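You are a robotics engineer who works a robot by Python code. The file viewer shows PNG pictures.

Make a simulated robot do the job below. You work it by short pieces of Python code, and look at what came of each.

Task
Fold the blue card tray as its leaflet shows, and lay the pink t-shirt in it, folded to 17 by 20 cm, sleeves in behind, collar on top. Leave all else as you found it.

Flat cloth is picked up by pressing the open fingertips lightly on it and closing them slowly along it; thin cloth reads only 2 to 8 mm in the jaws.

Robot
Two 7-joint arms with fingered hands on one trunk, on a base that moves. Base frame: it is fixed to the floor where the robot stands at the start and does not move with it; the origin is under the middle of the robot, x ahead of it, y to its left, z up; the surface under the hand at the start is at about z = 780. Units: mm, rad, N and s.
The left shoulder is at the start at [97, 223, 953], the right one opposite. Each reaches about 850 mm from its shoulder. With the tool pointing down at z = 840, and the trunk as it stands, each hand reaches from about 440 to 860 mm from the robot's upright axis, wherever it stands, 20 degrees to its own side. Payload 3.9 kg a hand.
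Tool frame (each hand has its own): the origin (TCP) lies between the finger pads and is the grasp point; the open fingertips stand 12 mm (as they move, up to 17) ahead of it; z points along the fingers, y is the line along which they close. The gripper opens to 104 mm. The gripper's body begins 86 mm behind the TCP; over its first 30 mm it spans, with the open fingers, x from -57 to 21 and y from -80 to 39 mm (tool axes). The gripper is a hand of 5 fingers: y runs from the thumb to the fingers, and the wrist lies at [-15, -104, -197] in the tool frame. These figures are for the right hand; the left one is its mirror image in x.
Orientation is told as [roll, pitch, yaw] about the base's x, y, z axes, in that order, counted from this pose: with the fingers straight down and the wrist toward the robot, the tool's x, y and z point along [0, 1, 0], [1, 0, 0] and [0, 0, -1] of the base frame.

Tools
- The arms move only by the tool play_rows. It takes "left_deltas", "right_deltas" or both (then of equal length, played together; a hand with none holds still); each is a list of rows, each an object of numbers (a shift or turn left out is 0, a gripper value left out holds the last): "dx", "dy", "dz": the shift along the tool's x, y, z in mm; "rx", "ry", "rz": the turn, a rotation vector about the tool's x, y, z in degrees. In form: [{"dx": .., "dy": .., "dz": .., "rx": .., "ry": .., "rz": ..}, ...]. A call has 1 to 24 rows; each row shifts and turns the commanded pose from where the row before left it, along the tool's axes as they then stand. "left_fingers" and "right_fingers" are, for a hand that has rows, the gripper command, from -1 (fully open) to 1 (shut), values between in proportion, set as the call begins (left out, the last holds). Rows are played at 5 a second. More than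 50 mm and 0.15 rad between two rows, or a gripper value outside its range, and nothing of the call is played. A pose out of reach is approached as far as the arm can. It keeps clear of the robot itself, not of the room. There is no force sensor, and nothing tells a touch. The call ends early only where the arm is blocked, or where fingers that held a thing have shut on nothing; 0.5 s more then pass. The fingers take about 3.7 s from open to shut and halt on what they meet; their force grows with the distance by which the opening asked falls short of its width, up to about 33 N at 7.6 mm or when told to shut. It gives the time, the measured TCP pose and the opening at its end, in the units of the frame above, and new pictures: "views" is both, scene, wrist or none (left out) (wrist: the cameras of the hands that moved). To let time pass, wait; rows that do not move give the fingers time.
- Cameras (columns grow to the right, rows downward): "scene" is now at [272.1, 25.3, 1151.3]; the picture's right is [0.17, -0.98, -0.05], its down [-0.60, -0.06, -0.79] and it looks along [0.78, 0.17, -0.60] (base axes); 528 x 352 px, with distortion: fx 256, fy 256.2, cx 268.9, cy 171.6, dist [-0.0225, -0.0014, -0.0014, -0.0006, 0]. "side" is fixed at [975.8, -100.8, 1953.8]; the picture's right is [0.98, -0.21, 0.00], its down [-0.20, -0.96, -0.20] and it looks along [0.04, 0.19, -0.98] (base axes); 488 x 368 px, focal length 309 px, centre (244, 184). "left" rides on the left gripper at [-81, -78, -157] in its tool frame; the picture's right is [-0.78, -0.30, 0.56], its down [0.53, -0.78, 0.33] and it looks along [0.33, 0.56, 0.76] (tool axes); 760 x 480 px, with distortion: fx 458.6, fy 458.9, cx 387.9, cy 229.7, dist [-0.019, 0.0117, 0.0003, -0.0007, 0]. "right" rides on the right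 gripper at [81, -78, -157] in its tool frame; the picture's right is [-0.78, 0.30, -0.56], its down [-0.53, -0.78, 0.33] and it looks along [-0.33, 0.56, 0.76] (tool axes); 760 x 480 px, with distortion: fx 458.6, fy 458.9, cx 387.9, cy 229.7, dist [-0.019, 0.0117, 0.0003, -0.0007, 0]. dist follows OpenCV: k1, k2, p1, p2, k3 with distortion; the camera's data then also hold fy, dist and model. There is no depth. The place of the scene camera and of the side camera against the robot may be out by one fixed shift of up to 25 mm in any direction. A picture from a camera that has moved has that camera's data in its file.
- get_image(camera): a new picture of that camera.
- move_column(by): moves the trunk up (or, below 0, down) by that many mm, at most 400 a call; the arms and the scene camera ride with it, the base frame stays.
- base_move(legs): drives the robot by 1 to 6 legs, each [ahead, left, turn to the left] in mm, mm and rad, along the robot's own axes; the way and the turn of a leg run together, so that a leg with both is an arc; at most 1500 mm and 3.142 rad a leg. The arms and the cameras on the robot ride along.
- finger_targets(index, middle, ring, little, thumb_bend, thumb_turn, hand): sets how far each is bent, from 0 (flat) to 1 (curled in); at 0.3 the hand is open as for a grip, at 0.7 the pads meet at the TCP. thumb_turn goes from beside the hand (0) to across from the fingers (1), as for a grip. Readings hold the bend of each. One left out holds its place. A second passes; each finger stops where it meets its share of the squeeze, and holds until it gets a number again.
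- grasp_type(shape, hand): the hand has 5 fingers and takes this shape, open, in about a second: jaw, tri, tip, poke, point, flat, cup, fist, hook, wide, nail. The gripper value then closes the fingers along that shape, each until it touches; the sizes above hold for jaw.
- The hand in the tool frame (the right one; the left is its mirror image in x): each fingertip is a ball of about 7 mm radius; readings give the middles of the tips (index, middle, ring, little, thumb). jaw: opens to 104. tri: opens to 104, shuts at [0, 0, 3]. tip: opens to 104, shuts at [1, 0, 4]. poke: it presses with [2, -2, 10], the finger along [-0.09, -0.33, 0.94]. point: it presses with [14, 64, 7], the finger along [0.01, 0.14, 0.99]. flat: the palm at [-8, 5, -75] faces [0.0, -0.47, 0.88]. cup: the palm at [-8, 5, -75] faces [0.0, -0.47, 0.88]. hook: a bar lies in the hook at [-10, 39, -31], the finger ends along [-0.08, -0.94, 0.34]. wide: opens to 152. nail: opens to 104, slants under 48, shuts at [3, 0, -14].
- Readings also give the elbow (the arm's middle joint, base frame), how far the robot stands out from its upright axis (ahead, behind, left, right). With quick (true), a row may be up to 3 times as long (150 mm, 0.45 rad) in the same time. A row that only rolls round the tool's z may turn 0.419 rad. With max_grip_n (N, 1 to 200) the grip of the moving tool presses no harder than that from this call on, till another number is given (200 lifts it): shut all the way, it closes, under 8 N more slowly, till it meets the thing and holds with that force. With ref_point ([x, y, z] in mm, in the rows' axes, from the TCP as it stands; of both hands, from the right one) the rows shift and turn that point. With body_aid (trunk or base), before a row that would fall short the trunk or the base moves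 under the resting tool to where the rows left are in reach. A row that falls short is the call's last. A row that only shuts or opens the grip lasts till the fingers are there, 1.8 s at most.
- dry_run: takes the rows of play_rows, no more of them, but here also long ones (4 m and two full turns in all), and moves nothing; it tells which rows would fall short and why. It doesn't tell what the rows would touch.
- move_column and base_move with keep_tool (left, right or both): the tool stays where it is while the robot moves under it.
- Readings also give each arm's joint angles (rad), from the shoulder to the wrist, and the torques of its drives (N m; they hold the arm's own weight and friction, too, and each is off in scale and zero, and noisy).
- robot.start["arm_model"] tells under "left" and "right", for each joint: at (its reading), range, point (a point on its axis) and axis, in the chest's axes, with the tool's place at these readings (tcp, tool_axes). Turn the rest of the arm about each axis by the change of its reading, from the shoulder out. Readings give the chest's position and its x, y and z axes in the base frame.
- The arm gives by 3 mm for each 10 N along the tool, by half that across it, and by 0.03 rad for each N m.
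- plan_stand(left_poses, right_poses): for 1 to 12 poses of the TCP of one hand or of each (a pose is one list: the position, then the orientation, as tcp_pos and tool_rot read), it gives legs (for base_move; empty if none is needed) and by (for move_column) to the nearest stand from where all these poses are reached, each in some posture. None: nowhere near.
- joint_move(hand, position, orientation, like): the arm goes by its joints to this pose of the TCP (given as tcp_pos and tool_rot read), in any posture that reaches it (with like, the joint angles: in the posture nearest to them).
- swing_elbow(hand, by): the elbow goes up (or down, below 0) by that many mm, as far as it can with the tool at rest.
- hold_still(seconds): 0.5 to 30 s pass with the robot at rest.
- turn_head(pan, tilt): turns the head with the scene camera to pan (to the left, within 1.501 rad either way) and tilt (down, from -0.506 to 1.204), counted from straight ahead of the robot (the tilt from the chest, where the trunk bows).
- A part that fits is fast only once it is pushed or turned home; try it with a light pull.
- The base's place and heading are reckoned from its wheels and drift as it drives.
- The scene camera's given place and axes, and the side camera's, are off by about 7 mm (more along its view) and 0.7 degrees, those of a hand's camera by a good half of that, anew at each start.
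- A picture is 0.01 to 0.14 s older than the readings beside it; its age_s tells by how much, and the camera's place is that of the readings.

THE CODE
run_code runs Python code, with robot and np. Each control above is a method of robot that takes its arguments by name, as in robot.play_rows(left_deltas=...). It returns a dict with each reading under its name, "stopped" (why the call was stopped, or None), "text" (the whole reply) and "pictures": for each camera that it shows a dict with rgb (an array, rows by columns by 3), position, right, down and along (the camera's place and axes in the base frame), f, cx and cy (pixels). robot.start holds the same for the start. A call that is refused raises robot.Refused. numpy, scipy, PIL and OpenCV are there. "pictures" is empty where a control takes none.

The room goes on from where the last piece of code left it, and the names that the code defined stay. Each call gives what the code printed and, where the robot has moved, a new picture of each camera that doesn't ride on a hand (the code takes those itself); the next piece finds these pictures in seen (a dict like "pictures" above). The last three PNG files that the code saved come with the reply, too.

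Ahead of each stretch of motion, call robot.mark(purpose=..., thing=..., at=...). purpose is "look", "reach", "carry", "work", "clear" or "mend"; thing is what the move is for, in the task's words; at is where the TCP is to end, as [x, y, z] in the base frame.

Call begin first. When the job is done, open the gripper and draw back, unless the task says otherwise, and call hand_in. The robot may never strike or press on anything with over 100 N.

Request:
begin()

```text
The code runs in /workdir/runs/start0.
time_s: 0.0
left_tcp_pos: [391.4, 461.1, 944.7]
left_tool_rot: [-0.002, 0.0, 0.0]
left_width: 103.8
left_shape: jaw
left_bend: [0.3, 0.3, 0.3, 0.3, 0.3, 0.97]
left_fingertips: [[-5.3, 57.7, 3.4], [11.3, 59.9, 3.1], [27.9, 60.0, 0.2], [43.1, 56.8, -18.8], [0.5, -58.9, 1.5]]
left_joint angles: [-0.429, 1.431, 1.541, 2.033, 1.614, -1.716, 0.325]
left_joint torques: [2.45, 7.67, 4.13, -1.81, -0.27, 0.59, 0.12]
left_elbow: [80.0, 550.0, 934.0]
right_tcp_pos: [592.1, 46.5, 929.7]
right_tool_rot: [-0.002, 0.0, 0.0]
right_width: 103.8
right_shape: jaw
right_bend: [0.3, 0.3, 0.3, 0.3, 0.3, 0.97]
right_fingertips: [[5.0, 58.9, 3.1], [-11.0, 59.1, 4.1], [-27.7, 58.6, 0.3], [-43.0, 56.1, -18.1], [0.5, -59.0, 1.7]]
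right_joint angles: [2.112, 0.14, -1.307, 1.47, -2.009, 1.712, -1.899]
right_joint torques: [15.09, 2.84, 8.37, -1.27, -0.6, -0.08, -0.06]
right_elbow: [415.0, -249.0, 1032.0]
trunk travel left (down, up): [-94.0, 298.0]
robot x, y, heading: [0.5, 2.1, 0.003]
stands out: [670.0, 450.0, 610.0, 310.0]
chest position: [61.5, 2.2, 965.0]
chest axes: [[0.9507, -0.0007, -0.3101], [0.0, 1.0, -0.0023], [0.3101, 0.0022, 0.9507]]
head pan, tilt: [0.183, 0.34]
at 0 s; pictures: scene, side
```

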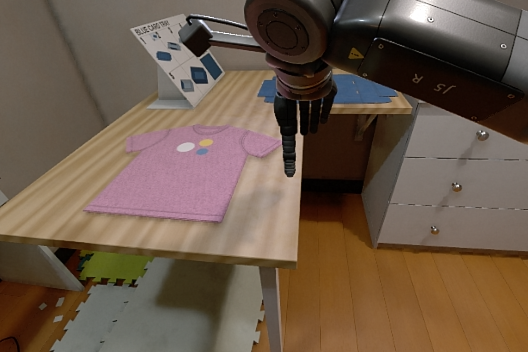

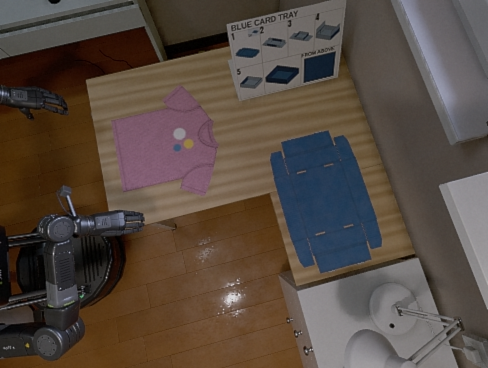

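```python
import cv2, json
from PIL import Image
print(robot.start.keys())
P=robot.start['pictures']
for k,v in P.items():
    print(k,{a:(b if a!='rgb' else b.shape) for a,b in v.items()})
def save(name,img,s=1,box=None):
    if box: img=img[box[1]:box[3],box[0]:box[2]]
    im=cv2.resize(img,None,fx=s,fy=s,interpolation=cv2.INTER_CUBIC)
    Image.fromarray(im).save(name)
save('a.png',P['side']['rgb'],3)
save('b.png',P['side']['rgb'],8,(215,0,360,110))
save('c.png',P['scene']['rgb'],3)
print(json.dumps(robot.start['arm_model']))
print([m for m in dir(robot) if not m.startswith('_')])
```

```text
dict_keys(['stopped', 'text', 'time_s', 'left_tcp_pos', 'left_tool_rot', 'left_width', 'left_shape', 'left_bend', 'left_fingertips', 'left_joint angles', 'left_joint torques', 'left_elbow', 'right_tcp_pos', 'right_tool_rot', 'right_width', 'right_shape', 'right_bend', 'right_fingertips', 'right_joint angles', 'right_joint torques', 'right_elbow', 'trunk travel left (down, up)', 'robot x, y, heading', 'stands out', 'chest position', 'chest axes', 'head pan, tilt', 'pictures', 'arm_model'])
scene {'position': array([ 272.1,   25.3, 1151.3]), 'right': array([ 0.1734, -0.9833, -0.0543]), 'down': array([-0.6041, -0.0626, -0.7944]), 'along': array([ 0.7778,  0.1706, -0.6049]), 'f': 256.0, 'cx': 268.9, 'cy': 171.6, 'fy': 256.2, 'dist': array([-0.0225, -0.0014, -0.0014, -0.0006,  0.    ]), 'model': 'radial', 'age_s': 0.026, 'rgb': (352, 528, 3)}
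right {'position': array([ 514.1,  129. , 1088.6]), 'right': array([ 0.2963, -0.7756,  0.5573]), 'down': array([-0.7766, -0.5354, -0.3321]), 'along': array([ 0.5559, -0.3344, -0.7611]), 'f': 458.6, 'cx': 387.9, 'cy': 229.7, 'fy': 458.9, 'dist': array([-0.019 ,  0.0117,  0.0003, -0.0007,  0.    ]), 'model': 'radial', 'age_s': 0.022, 'rgb': (480, 760, 3)}
left {'position': array([ 313. ,  380.7, 1102.2]), 'right': array([-0.2954, -0.7767, -0.5562]), 'down': array([-0.7768,  0.5342, -0.3334]), 'along': array([ 0.5561,  0.3337, -0.7612]), 'f': 458.6, 'cx': 387.9, 'cy': 229.7, 'fy': 458.9, 'dist': array([-0.019 ,  0.0117,  0.0003, -0.0007,  0.    ]), 'model': 'radial', 'age_s': 0.025, 'rgb': (480, 760, 3)}
side {'position': array([ 975.8, -100.8, 1953.8]), 'right': array([ 0.978 , -0.2085,  0.    ]), 'down': array([-0.2044, -0.9587, -0.1976]), 'along': array([ 0.0412,  0.1933, -0.9803]), 'f': 308.6, 'cx': 244.0, 'cy': 184.0, 'age_s': 0.045, 'rgb': (368, 488, 3)}
{"left": {"at": [-0.42953, 1.4303, 1.54165, 2.03261, 1.61426, -1.71601, 0.32446], "range": [[-1.15192, 2.96706], [-0.40143, 2.56563], [-2.56563, 2.56563], [0.03491, 2.51327], [-2.86234, 2.86234], [-2.00713, 2.00713], [-3.00197, 3.00197]], "point": [[37.6, 151.4, 0.5], [37.5, 220.9, 0.6], [31.7, 318.2, -11.7], [27.0, 548.1, -22.7], [70.2, 536.4, 65.4], [155.9, 471.1, 240.6], [201.1, 471.2, 209.2]], "axis": [[0.0007, -1.0, -0.0022], [0.9101, 0.0015, -0.4143], [0.0587, -0.9904, 0.1253], [0.8978, -0.0025, -0.4404], [-0.4169, 0.3174, -0.8518], [-0.1807, -0.9473, -0.2645], [-0.8211, -0.0028, 0.5708]], "slides": [false, false, false, false, false, false, false], "tcp": [316.7, 456.8, 85.8], "tool_axes": [[-0.0013, 1.0, 0.0029], [0.95, 0.0003, 0.3122], [0.3122, 0.0032, -0.95]]}, "right": {"at": [2.11185, 0.13945, -1.3069, 1.46887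, -2.0087, 1.71182, -1.89892], "range": [[-1.15192, 2.96706], [-0.40143, 2.56563], [-2.56563, 2.56563], [0.03491, 2.51327], [-2.86234, 2.86234], [-2.00713, 2.00713], [-3.00197, 3.00197]], "point": [[37.8, -155.7, -0.2], [37.8, -225.2, -0.4], [121.1, -238.9, 49.9], [315.2, -251.8, 173.2], [338.4, -165.9, 216.1], [351.9, 26.6, 287.1], [397.1, 26.8, 255.7]], "axis": [[0.0007, -1.0, -0.0022], [0.517, 0.0022, -0.856], [0.8478, -0.1395, 0.5117], [-0.5299, -0.2604, 0.8071], [0.0656, 0.9362, 0.3452], [-0.541, 0.3241, -0.7761], [0.8209, 0.0029, -0.571]], "slides": [false, false, false, false, false, false, false], "tcp": [512.7, 42.3, 132.4], "tool_axes": [[-0.0013, 1.0, 0.0032], [0.9501, 0.0003, 0.312], [0.312, 0.0034, -0.9501]]}}
['Refused', 'start']
at 0 s; pictures: a.png, b.png, c.png
```

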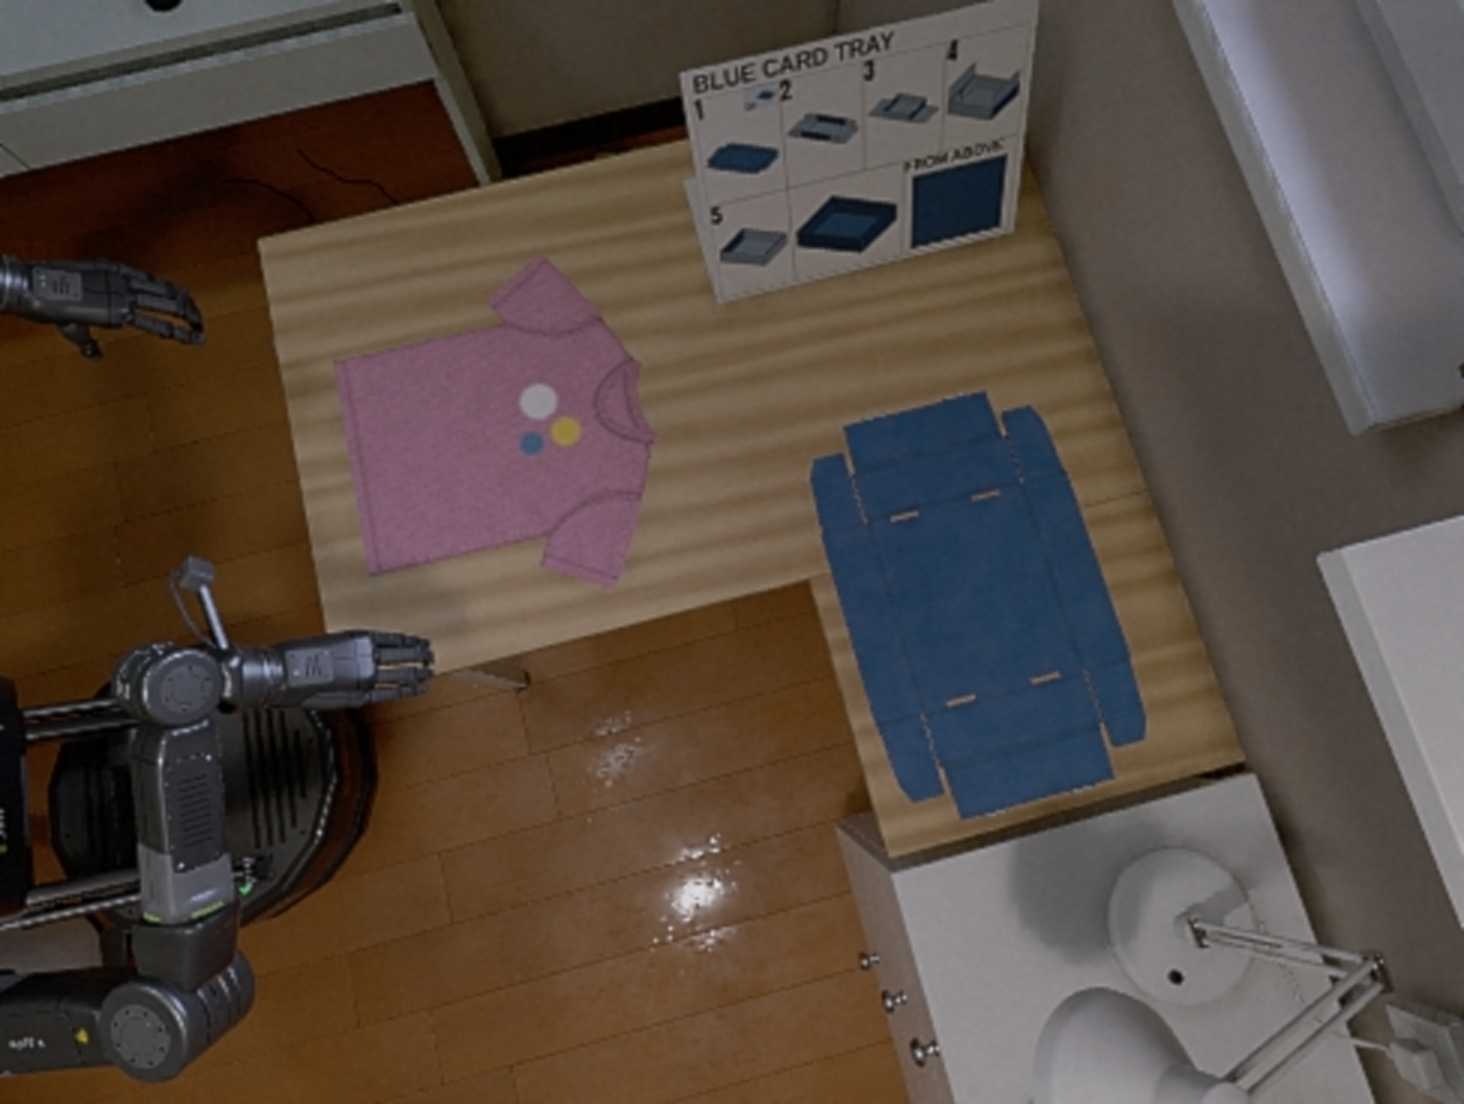

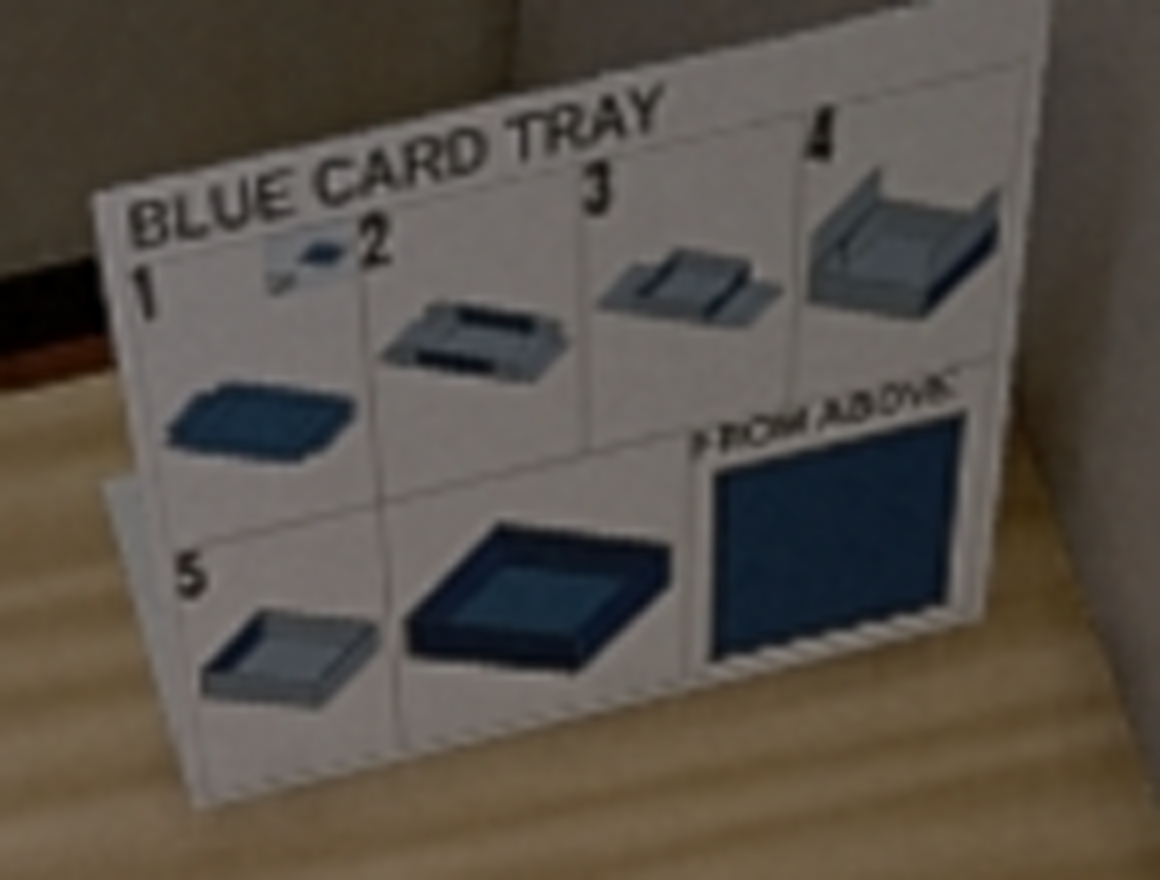

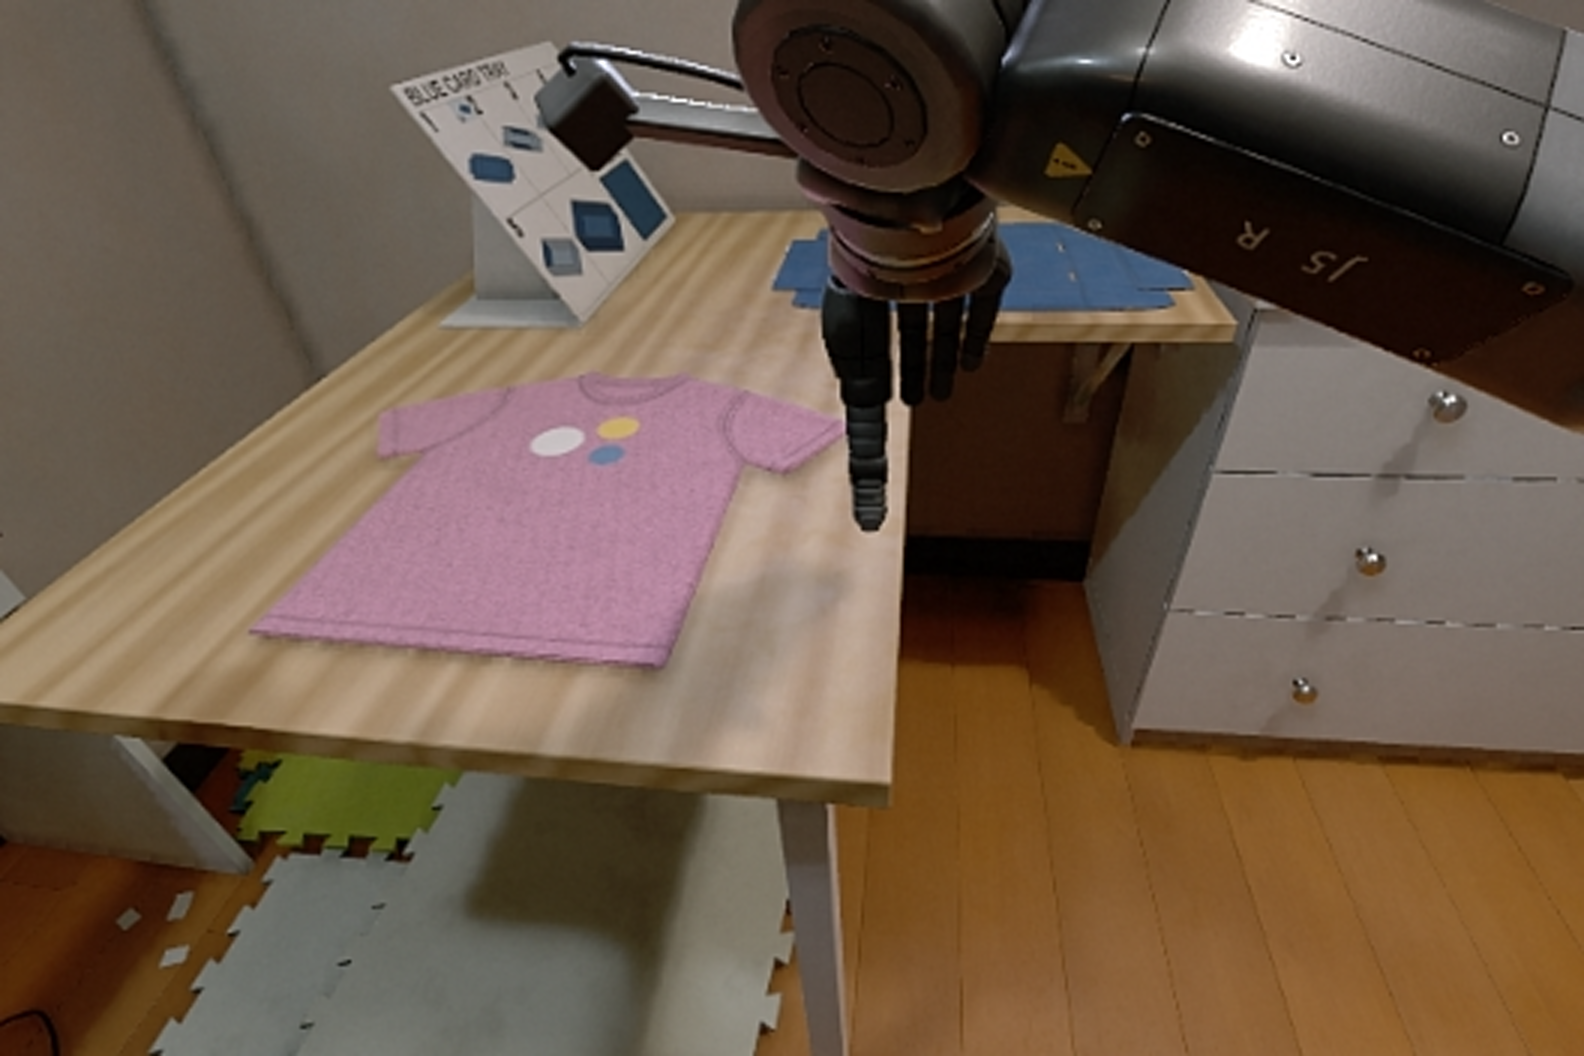

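```python
def ray(c,u,v):
    fy=c.get('fy',c['f'])
    if 'dist' in c:
        K=np.array([[c['f'],0,c['cx']],[0,fy,c['cy']],[0,0,1]])
        x,y=cv2.undistortPoints(np.array([[[u,v]]],float),K,np.array(c['dist']))[0,0]
    else:
        x,y=(u-c['cx'])/c['f'],(v-c['cy'])/fy
    d=x*np.array(c['right'])+y*np.array(c['down'])+np.array(c['along'])
    return np.array(c['position'],float),d/np.linalg.norm(d)
def onz(c,u,v,z=780):
    o,d=ray(c,u,v); return o+d*(z-o[2])/d[2]
def proj(c,p):
    p=np.atleast_2d(np.array(p,float))-np.array(c['position'])
    z=p@np.array(c['along']); x=p@np.array(c['right'])/z; y=p@np.array(c['down'])/z
    if 'dist' in c:
        k1,k2,p1,p2,k3=c['dist']; r2=x*x+y*y; r2c=np.minimum(r2,3)
        g=1+k1*r2c+k2*r2c**2
        x,y=x*g+2*p1*x*y+p2*(r2+2*x*x), y*g+p1*(r2+2*y*y)+2*p2*x*y
    return np.stack([c['f']*x+c['cx'],c.get('fy',c['f'])*y+c['cy']],1), z
def ortho(c,x0,x1,y0,y1,z=780,s=2,grid=50,rgb=None):
    # picture: up = +x, left = +y
    xs=np.arange(x1,x0,-1/s); ys=np.arange(y1,y0,-1/s)
    X,Y=np.meshgrid(xs,ys,indexing='ij')
    uv,zz=proj(c,np.stack([X.ravel(),Y.ravel(),np.full(X.size,z)],1))
    uv[zz<=0]=-100
    im=cv2.remap(c['rgb'] if rgb is None else rgb,uv[:,0].reshape(X.shape).astype(np.float32),uv[:,1].reshape(X.shape).astype(np.float32),cv2.INTER_CUBIC)
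    im=np.ascontiguousarray(im)
    if grid:
        ov=im.copy()
        for x in np.arange(np.ceil(x0/grid)*grid,x1,grid):
            r=int((x1-x)*s); cv2.line(ov,(0,r),(im.shape[1],r),(255,255,0),1)
        for y in np.arange(np.ceil(y0/grid)*grid,y1,grid):
            r=int((y1-y)*s); cv2.line(ov,(r,0),(r,im.shape[0]),(255,255,0),1)
        im=cv2.addWeighted(im,.75,ov,.25,0)
        for x in np.arange(np.ceil(x0/grid)*grid,x1,grid):
            r=int((x1-x)*s); cv2.putText(im,str(int(x)),(2,r-2),0,.42,(255,255,255),1)
        for y in np.arange(np.ceil(y0/grid)*grid,y1,grid):
            r=int((y1-y)*s); cv2.putText(im,str(int(y)),(r+2,12),0,.42,(255,255,255),1)
    return im
def gam(im,g=0.7): return (255*(im/255.)**g).astype(np.uint8)
save('a.png',ortho(P['side'],350,1750,-600,800,s=1,rgb=gam(P['side']['rgb'])))
save('b.png',np.vstack([P['left']['rgb'],P['right']['rgb']]),1.5)
save('c.png',ortho(P['scene'],350,1000,-50,700,s=1.6))
```

```text
at 0 s; pictures: a.png, b.png, c.png
```

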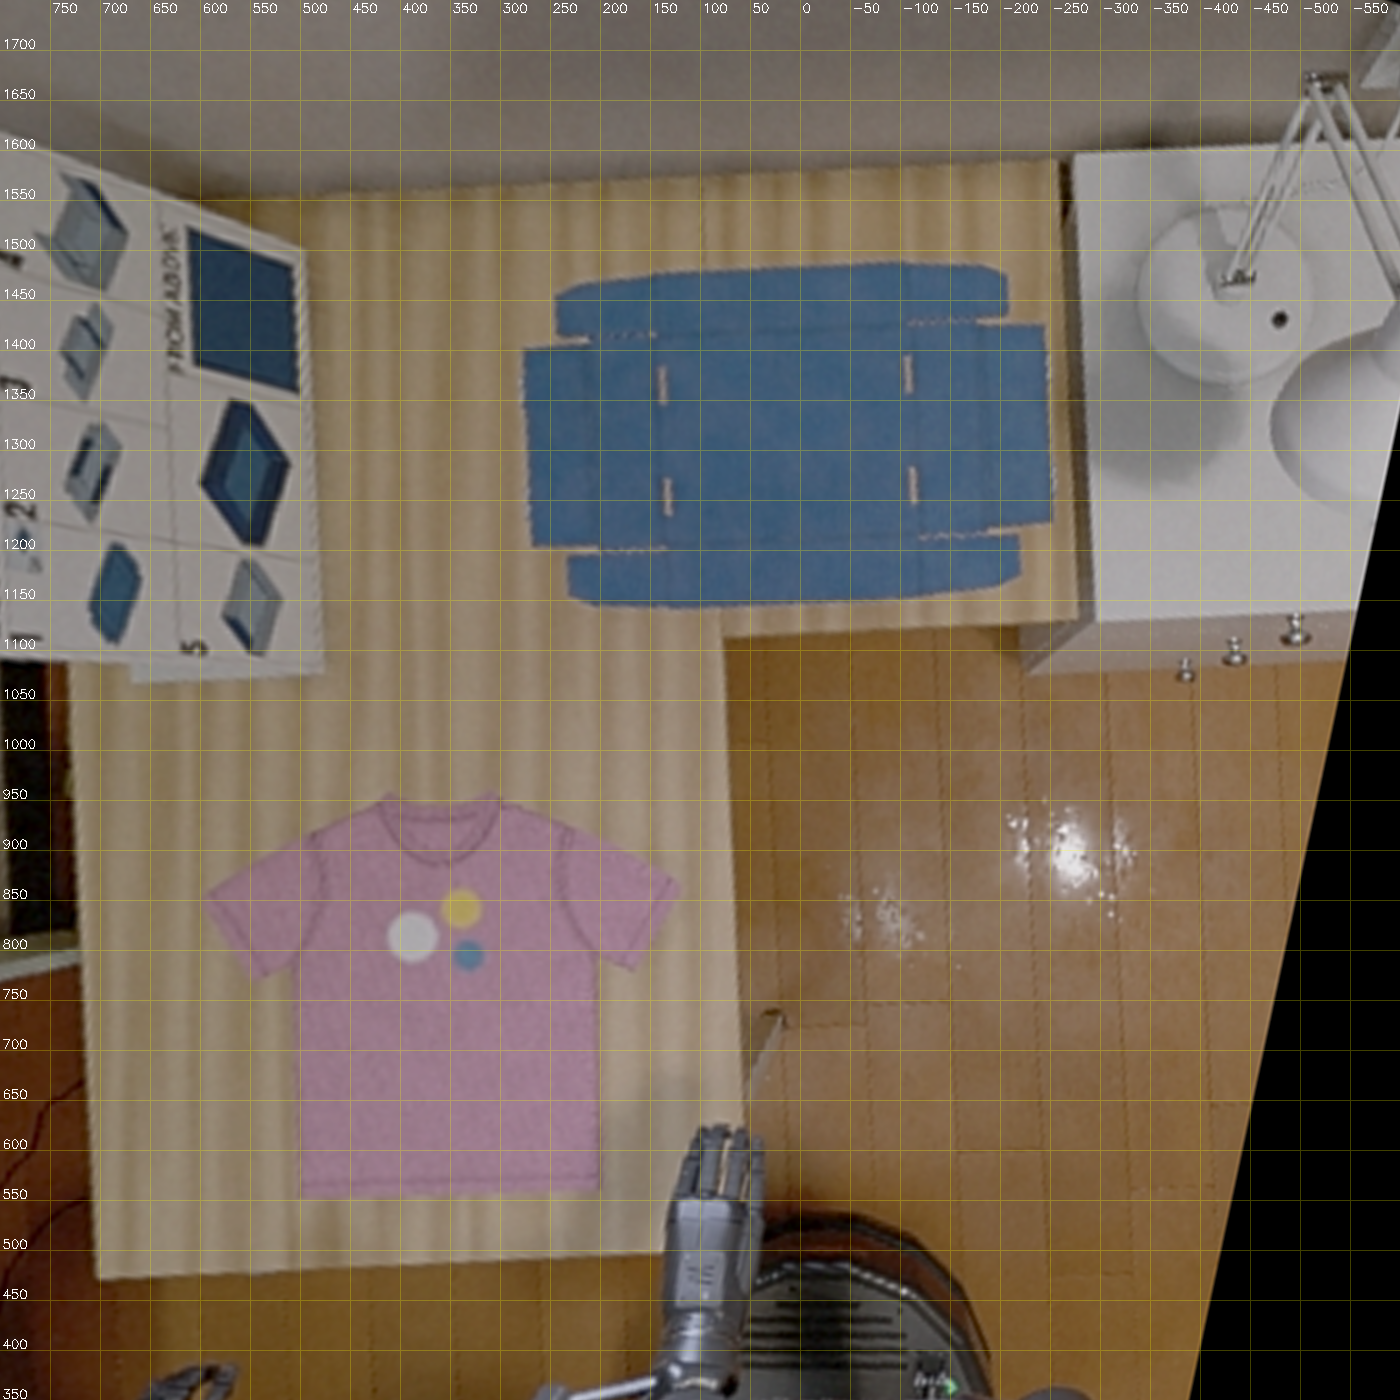

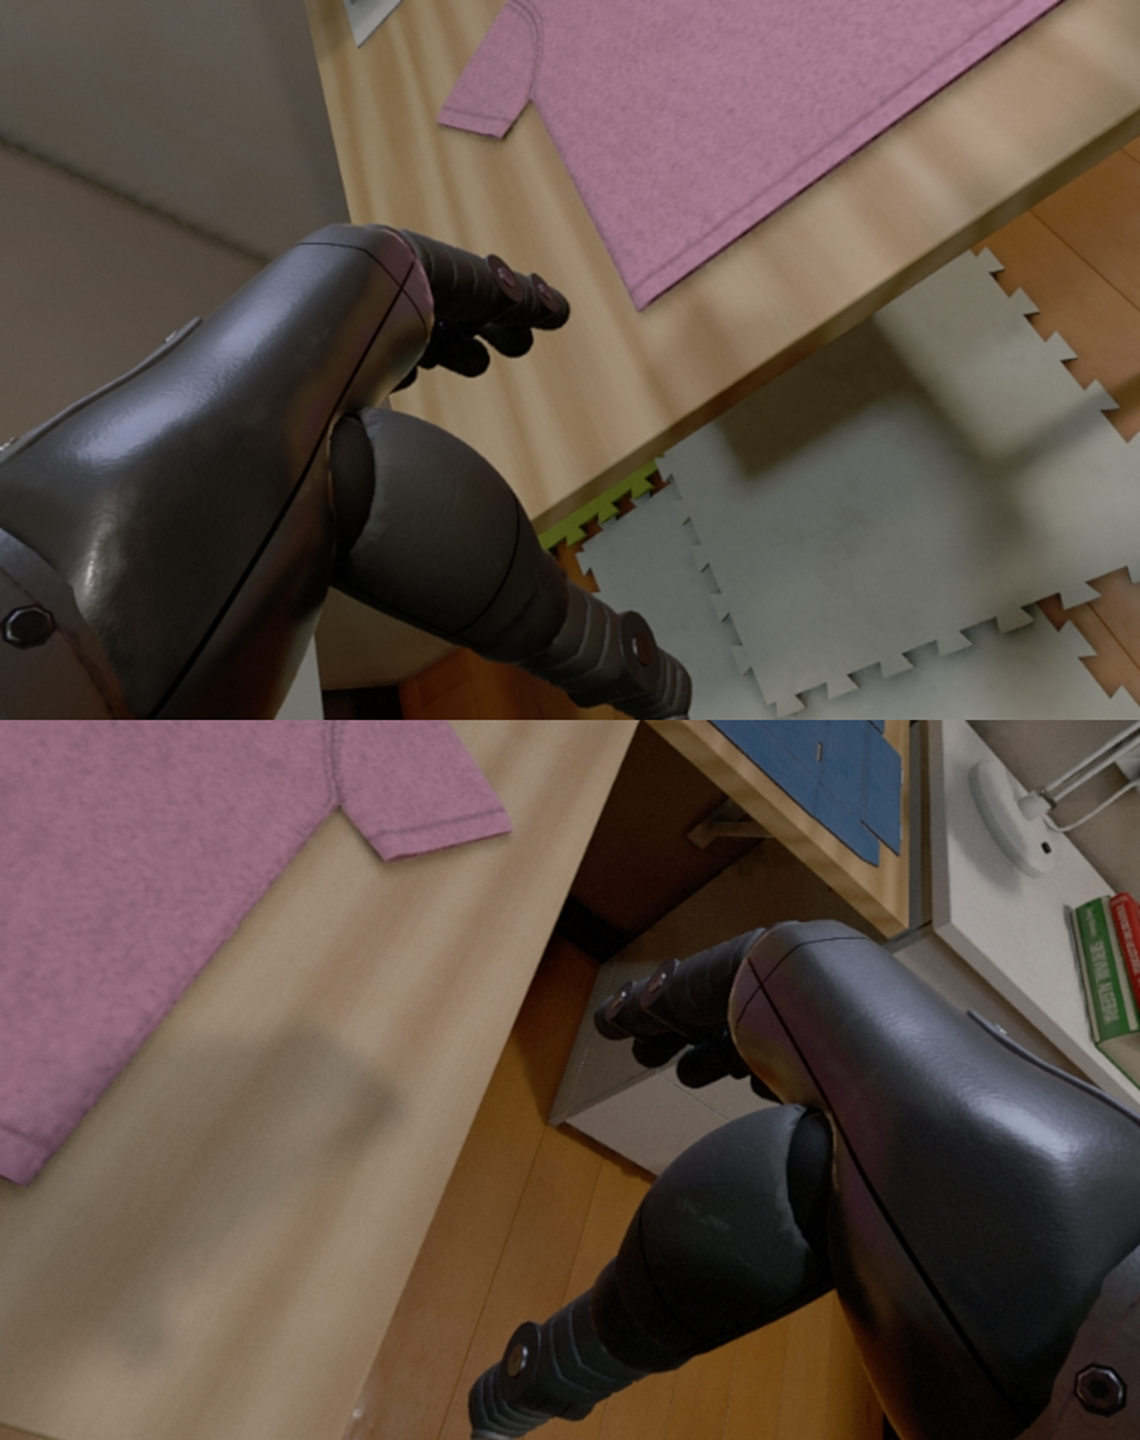

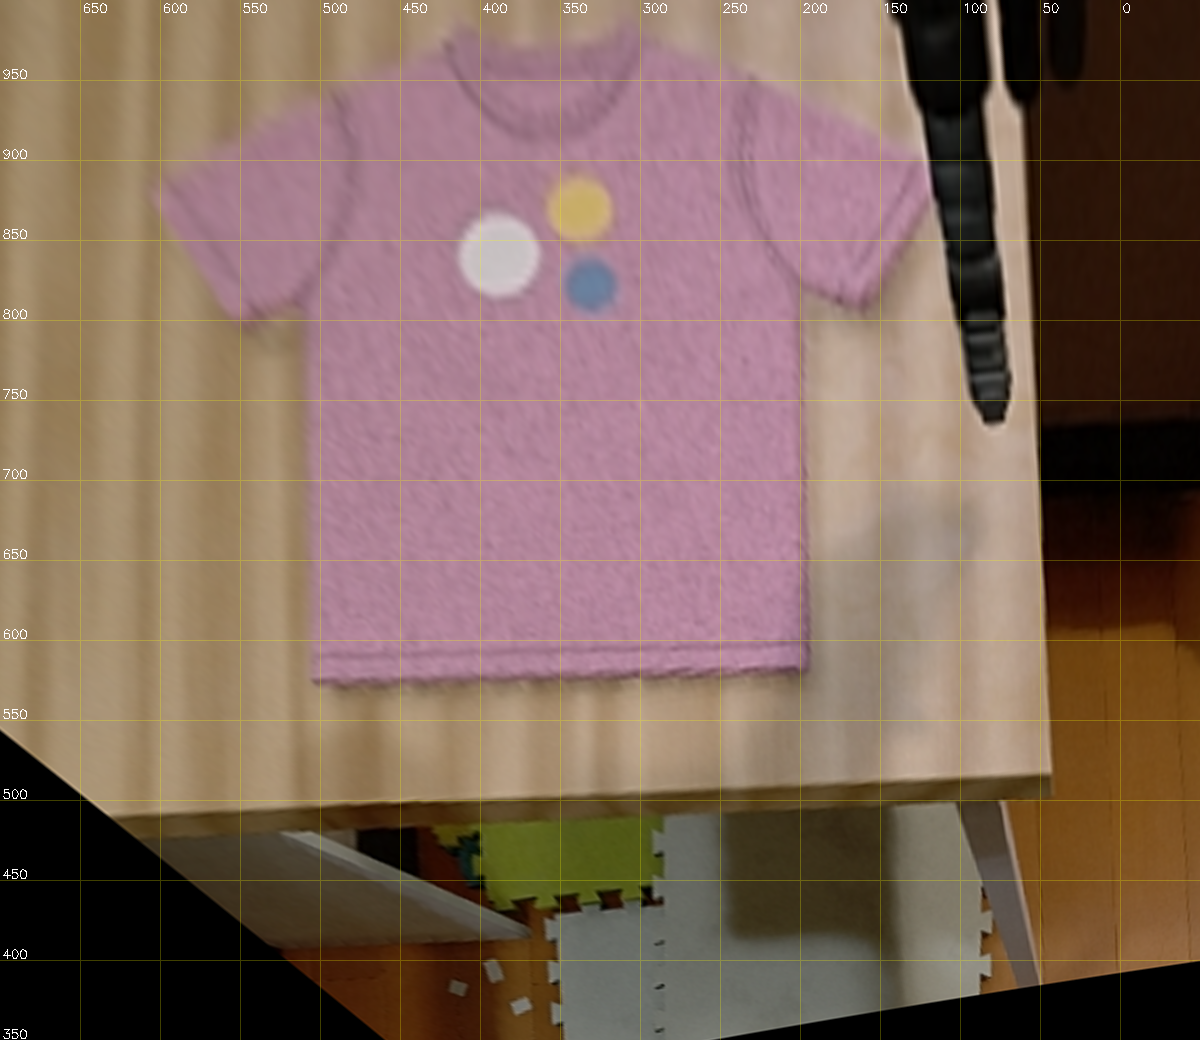

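```python
def avg(cam,n=8):
    ims=[];
    for i in range(n):
        r=robot.get_image(camera=cam); c=r['pictures'][cam]; ims.append(c['rgb'].astype(float))
    c=dict(c); c['rgb']=np.clip(np.mean(ims,0)+.5,0,255).astype(np.uint8); return c
S0=avg('side'); C0=avg('scene',4)
print(np.abs(S0['rgb'].astype(int)-P['side']['rgb']).mean())
save('a.png',ortho(S0,-400,1500,-1000,900,z=0,s=.7,grid=100,rgb=gam(S0['rgb'],.55)))
save('b.png',ortho(S0,1080,1560,-300,330,z=780,s=2.4,grid=0,rgb=gam(S0['rgb'],.6)))
save('c.png',gam(C0['rgb']),10,(120,5,240,115))
for n,uv in dict(legfoot=(175,227),).items(): print(n,onz(S0,*uv,0))
print(onz(S0,125,253,100),onz(S0,125,253,200))
```

```text
0.8859159687574246
legfoot [576.53796473 105.34126826   0.        ]
[285.23868458   6.5831404  100.        ] [322.48980744   0.79054462 200.        ]
at 0 s; pictures: a.png, b.png, c.png
```

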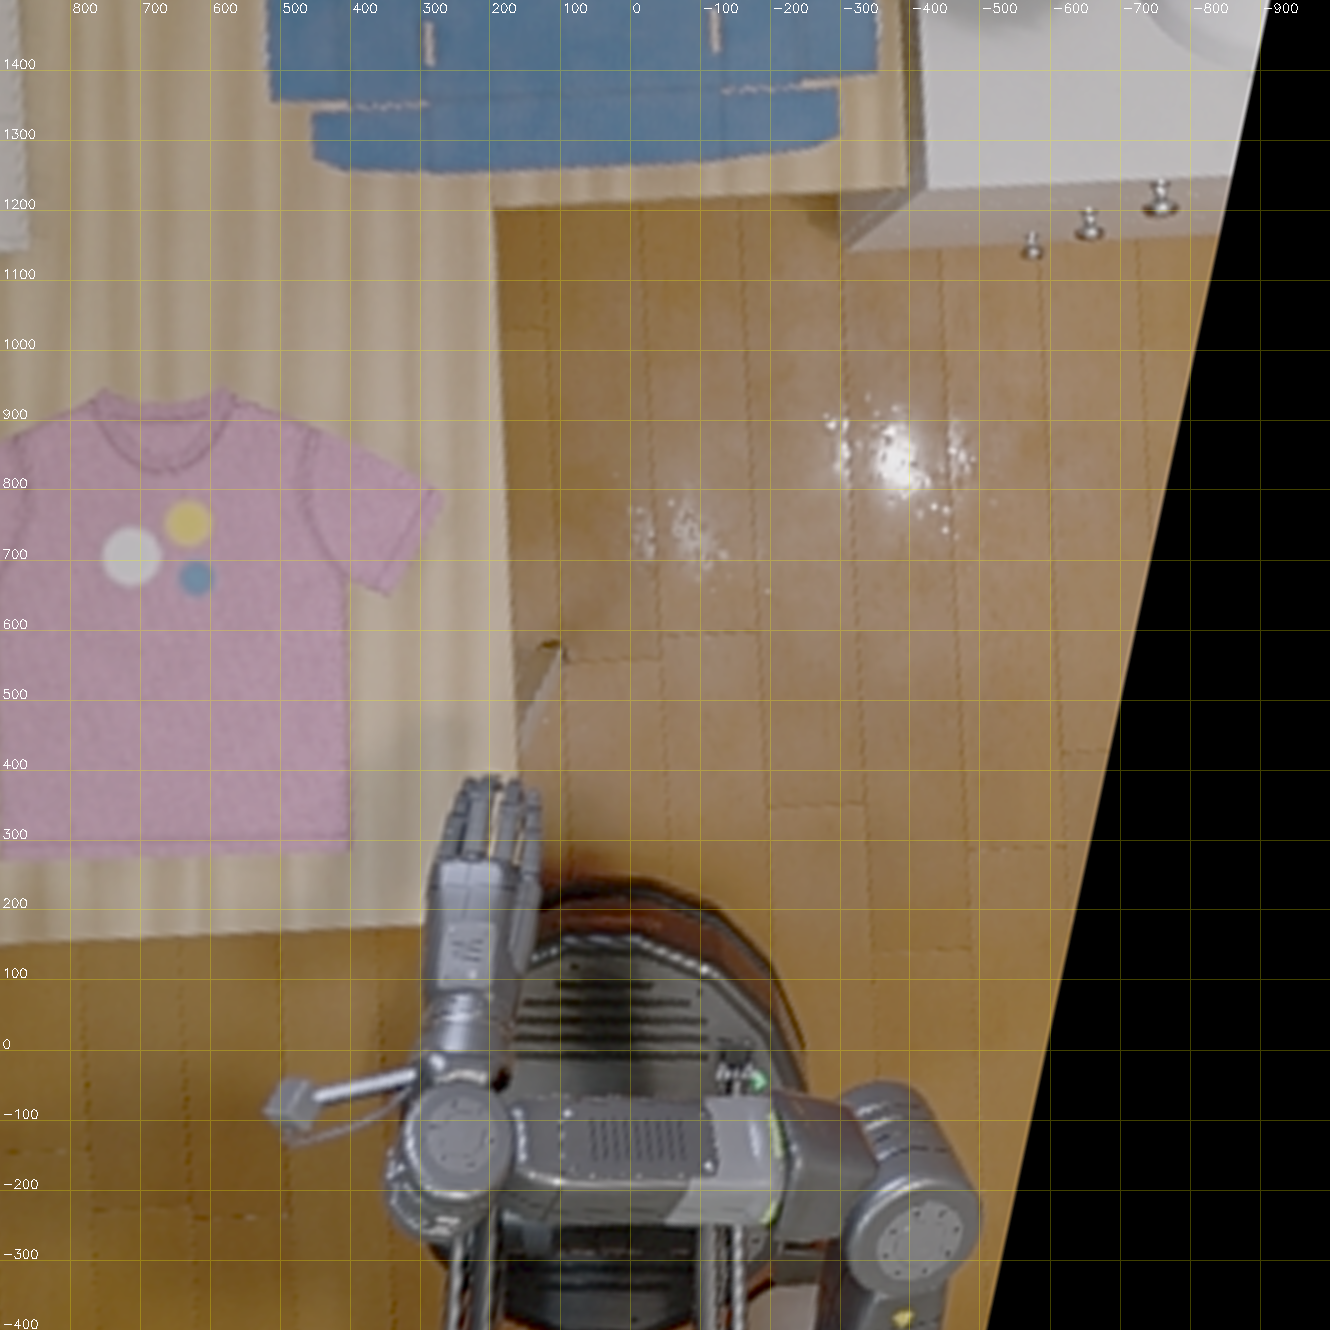

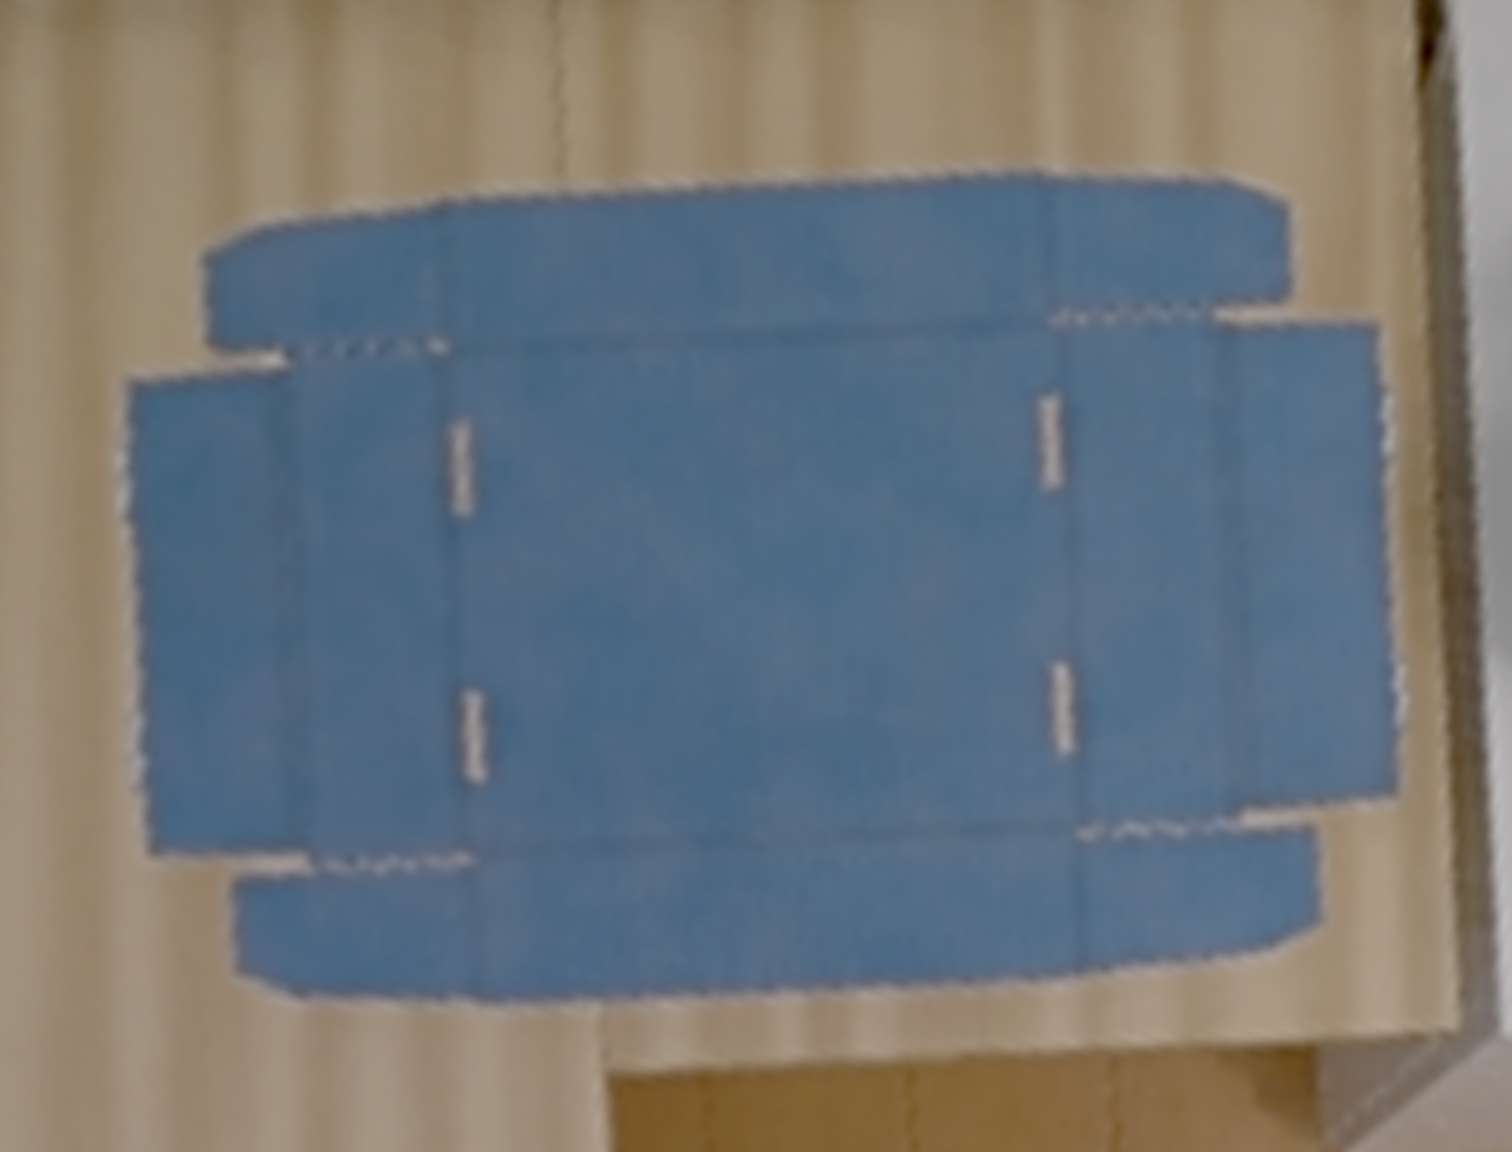

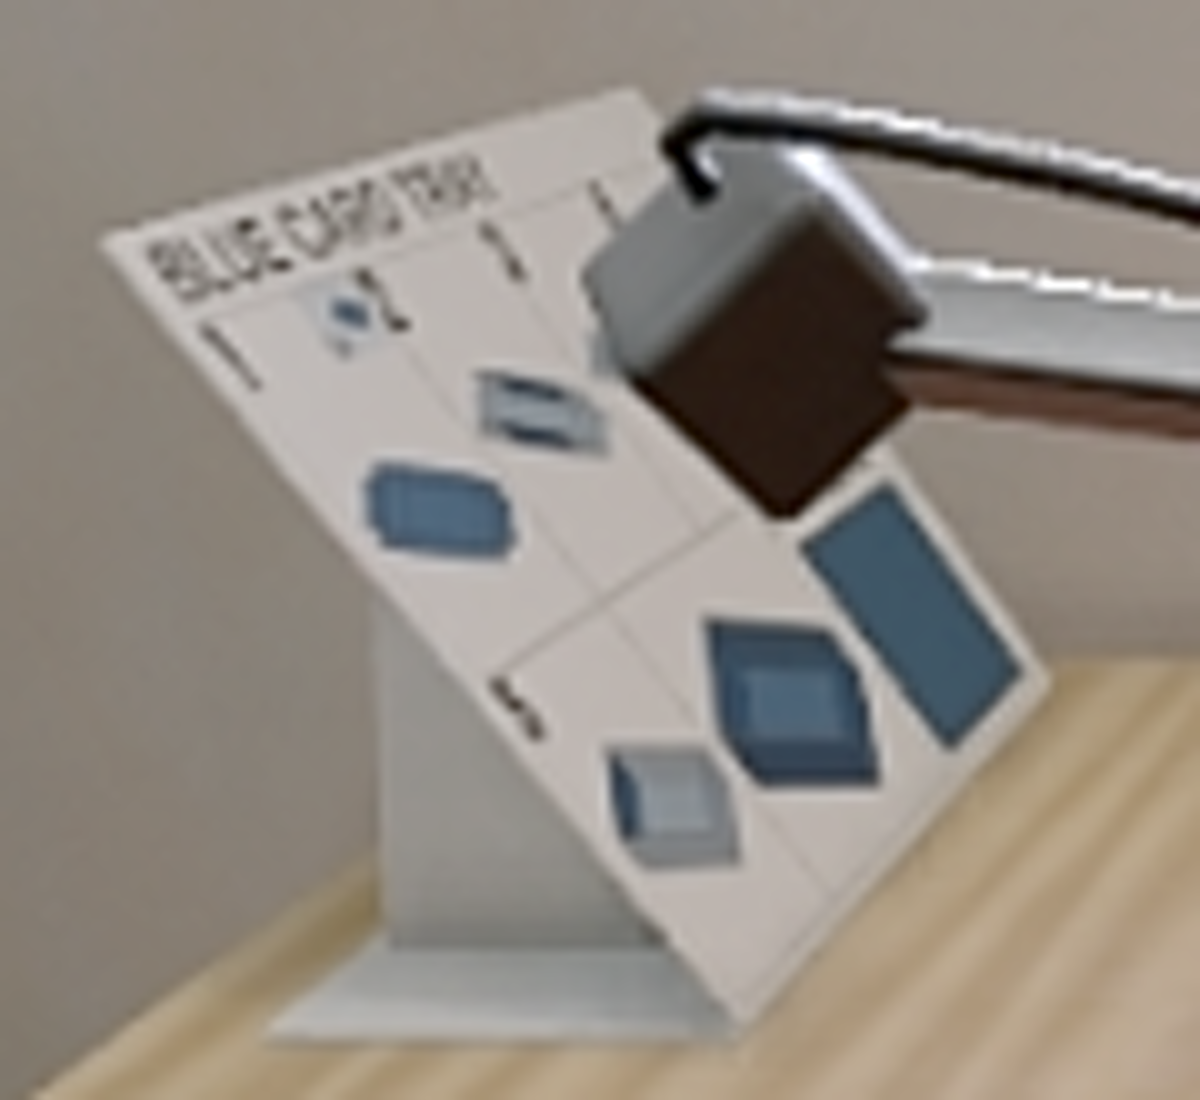

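```python
from scipy.spatial.transform import Rotation as Rot, Slerp
from scipy.optimize import least_squares
np.set_printoptions(precision=1,suppress=True,linewidth=160)
R0=np.array([[0,1,0],[1,0,0],[0,0,-1.]]).T
def rpy2R(r): return Rot.from_euler('xyz',r).as_matrix()@R0
def R2rpy(R): return Rot.from_matrix(R@R0.T).as_euler('xyz')
def rotv(a,deg): a=np.array(a,float); return Rot.from_rotvec(a/np.linalg.norm(a)*np.radians(deg)).as_matrix()
AM=robot.start['arm_model']
def fk(h,q):
    m=AM[h]; R=np.eye(3); t=np.zeros(3); pts=[]; axs=[]
    for i in range(7):
        p=np.array(m['point'][i]); a=np.array(m['axis'][i]); a=a/np.linalg.norm(a)
        pts.append(R@p+t); axs.append(R@a)
        Ri=Rot.from_rotvec(a*(q[i]-m['at'][i])).as_matrix()
        t=R@(p-Ri@p)+t; R=R@Ri
    T=np.array(m['tool_axes']).T; T=Rot.from_matrix(T).as_matrix()
    return R@np.array(m['tcp'])+t, R@T, np.array(pts), np.array(axs)
st=robot.start
def chest(s): return np.array(s['chest position']), np.array(s['chest axes']).T
for h in ('left','right'):
    cp,cR=chest(st); p,R,pts,_=fk(h,st[h+'_joint angles'])
    print(h,cp+cR@p,R2rpy(cR@R)); print(pts@cR.T+cp)
r=robot.plan_stand(left_poses=[[1315,200,800,0,0,0],[1490,50,800,0,0,0],[1150,50,800,0,0,0]],right_poses=[[1315,-230,800,0,0,0],[1490,0,800,0,0,0],[1150,0,800,0,0,0]])
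print(r['text'])
# lamp
for z in (900,1000,1100,1200): print(z,onz(S0,375,352,z),onz(S0,346,355,z),onz(S0,366,330,z))
print(onz(S0,394,308,720))
```

```text
left [389.3 458.8 947.4] [ 0. -0.  0.]
[[  97.4  153.6  953.5]
 [  97.3  223.1  953.4]
 [  88.1  320.4  943.4]
 [  80.3  550.2  933.9]
 [ 148.7  538.6 1004.3]
 [ 284.5  473.4 1144.4]
 [ 317.7  473.4 1100.5]]
right [589.9  44.3 931.8] [ 0. -0.  0.]
[[  97.4 -153.5  953.4]
 [  97.3 -223.   953.4]
 [ 192.1 -236.7  975.4]
 [ 414.8 -249.6 1032.5]
 [ 450.1 -163.6 1065.9]
 [ 484.9   29.1 1128.8]
 [ 518.1   29.2 1084.9]]
legs: [[825.0, -150.0, 0.0], [0.0, 0.0, 0.262]]
by: 100.0
900 [1310.1 -504.9  900. ] [1218.7 -494.2  900. ] [1300.8 -437.1  900. ]
1000 [1278.4 -466.5 1000. ] [1195.6 -456.9 1000. ] [1269.9 -405.2 1000. ]
1100 [1246.6 -428.2 1100. ] [1172.6 -419.5 1100. ] [1239.1 -373.3 1100. ]
1200 [1214.9 -389.8 1200. ] [1149.5 -382.2 1200. ] [1208.3 -341.4 1200. ]
[1481.6 -442.2  720. ]
at 0 s; pictures: scene, side
```

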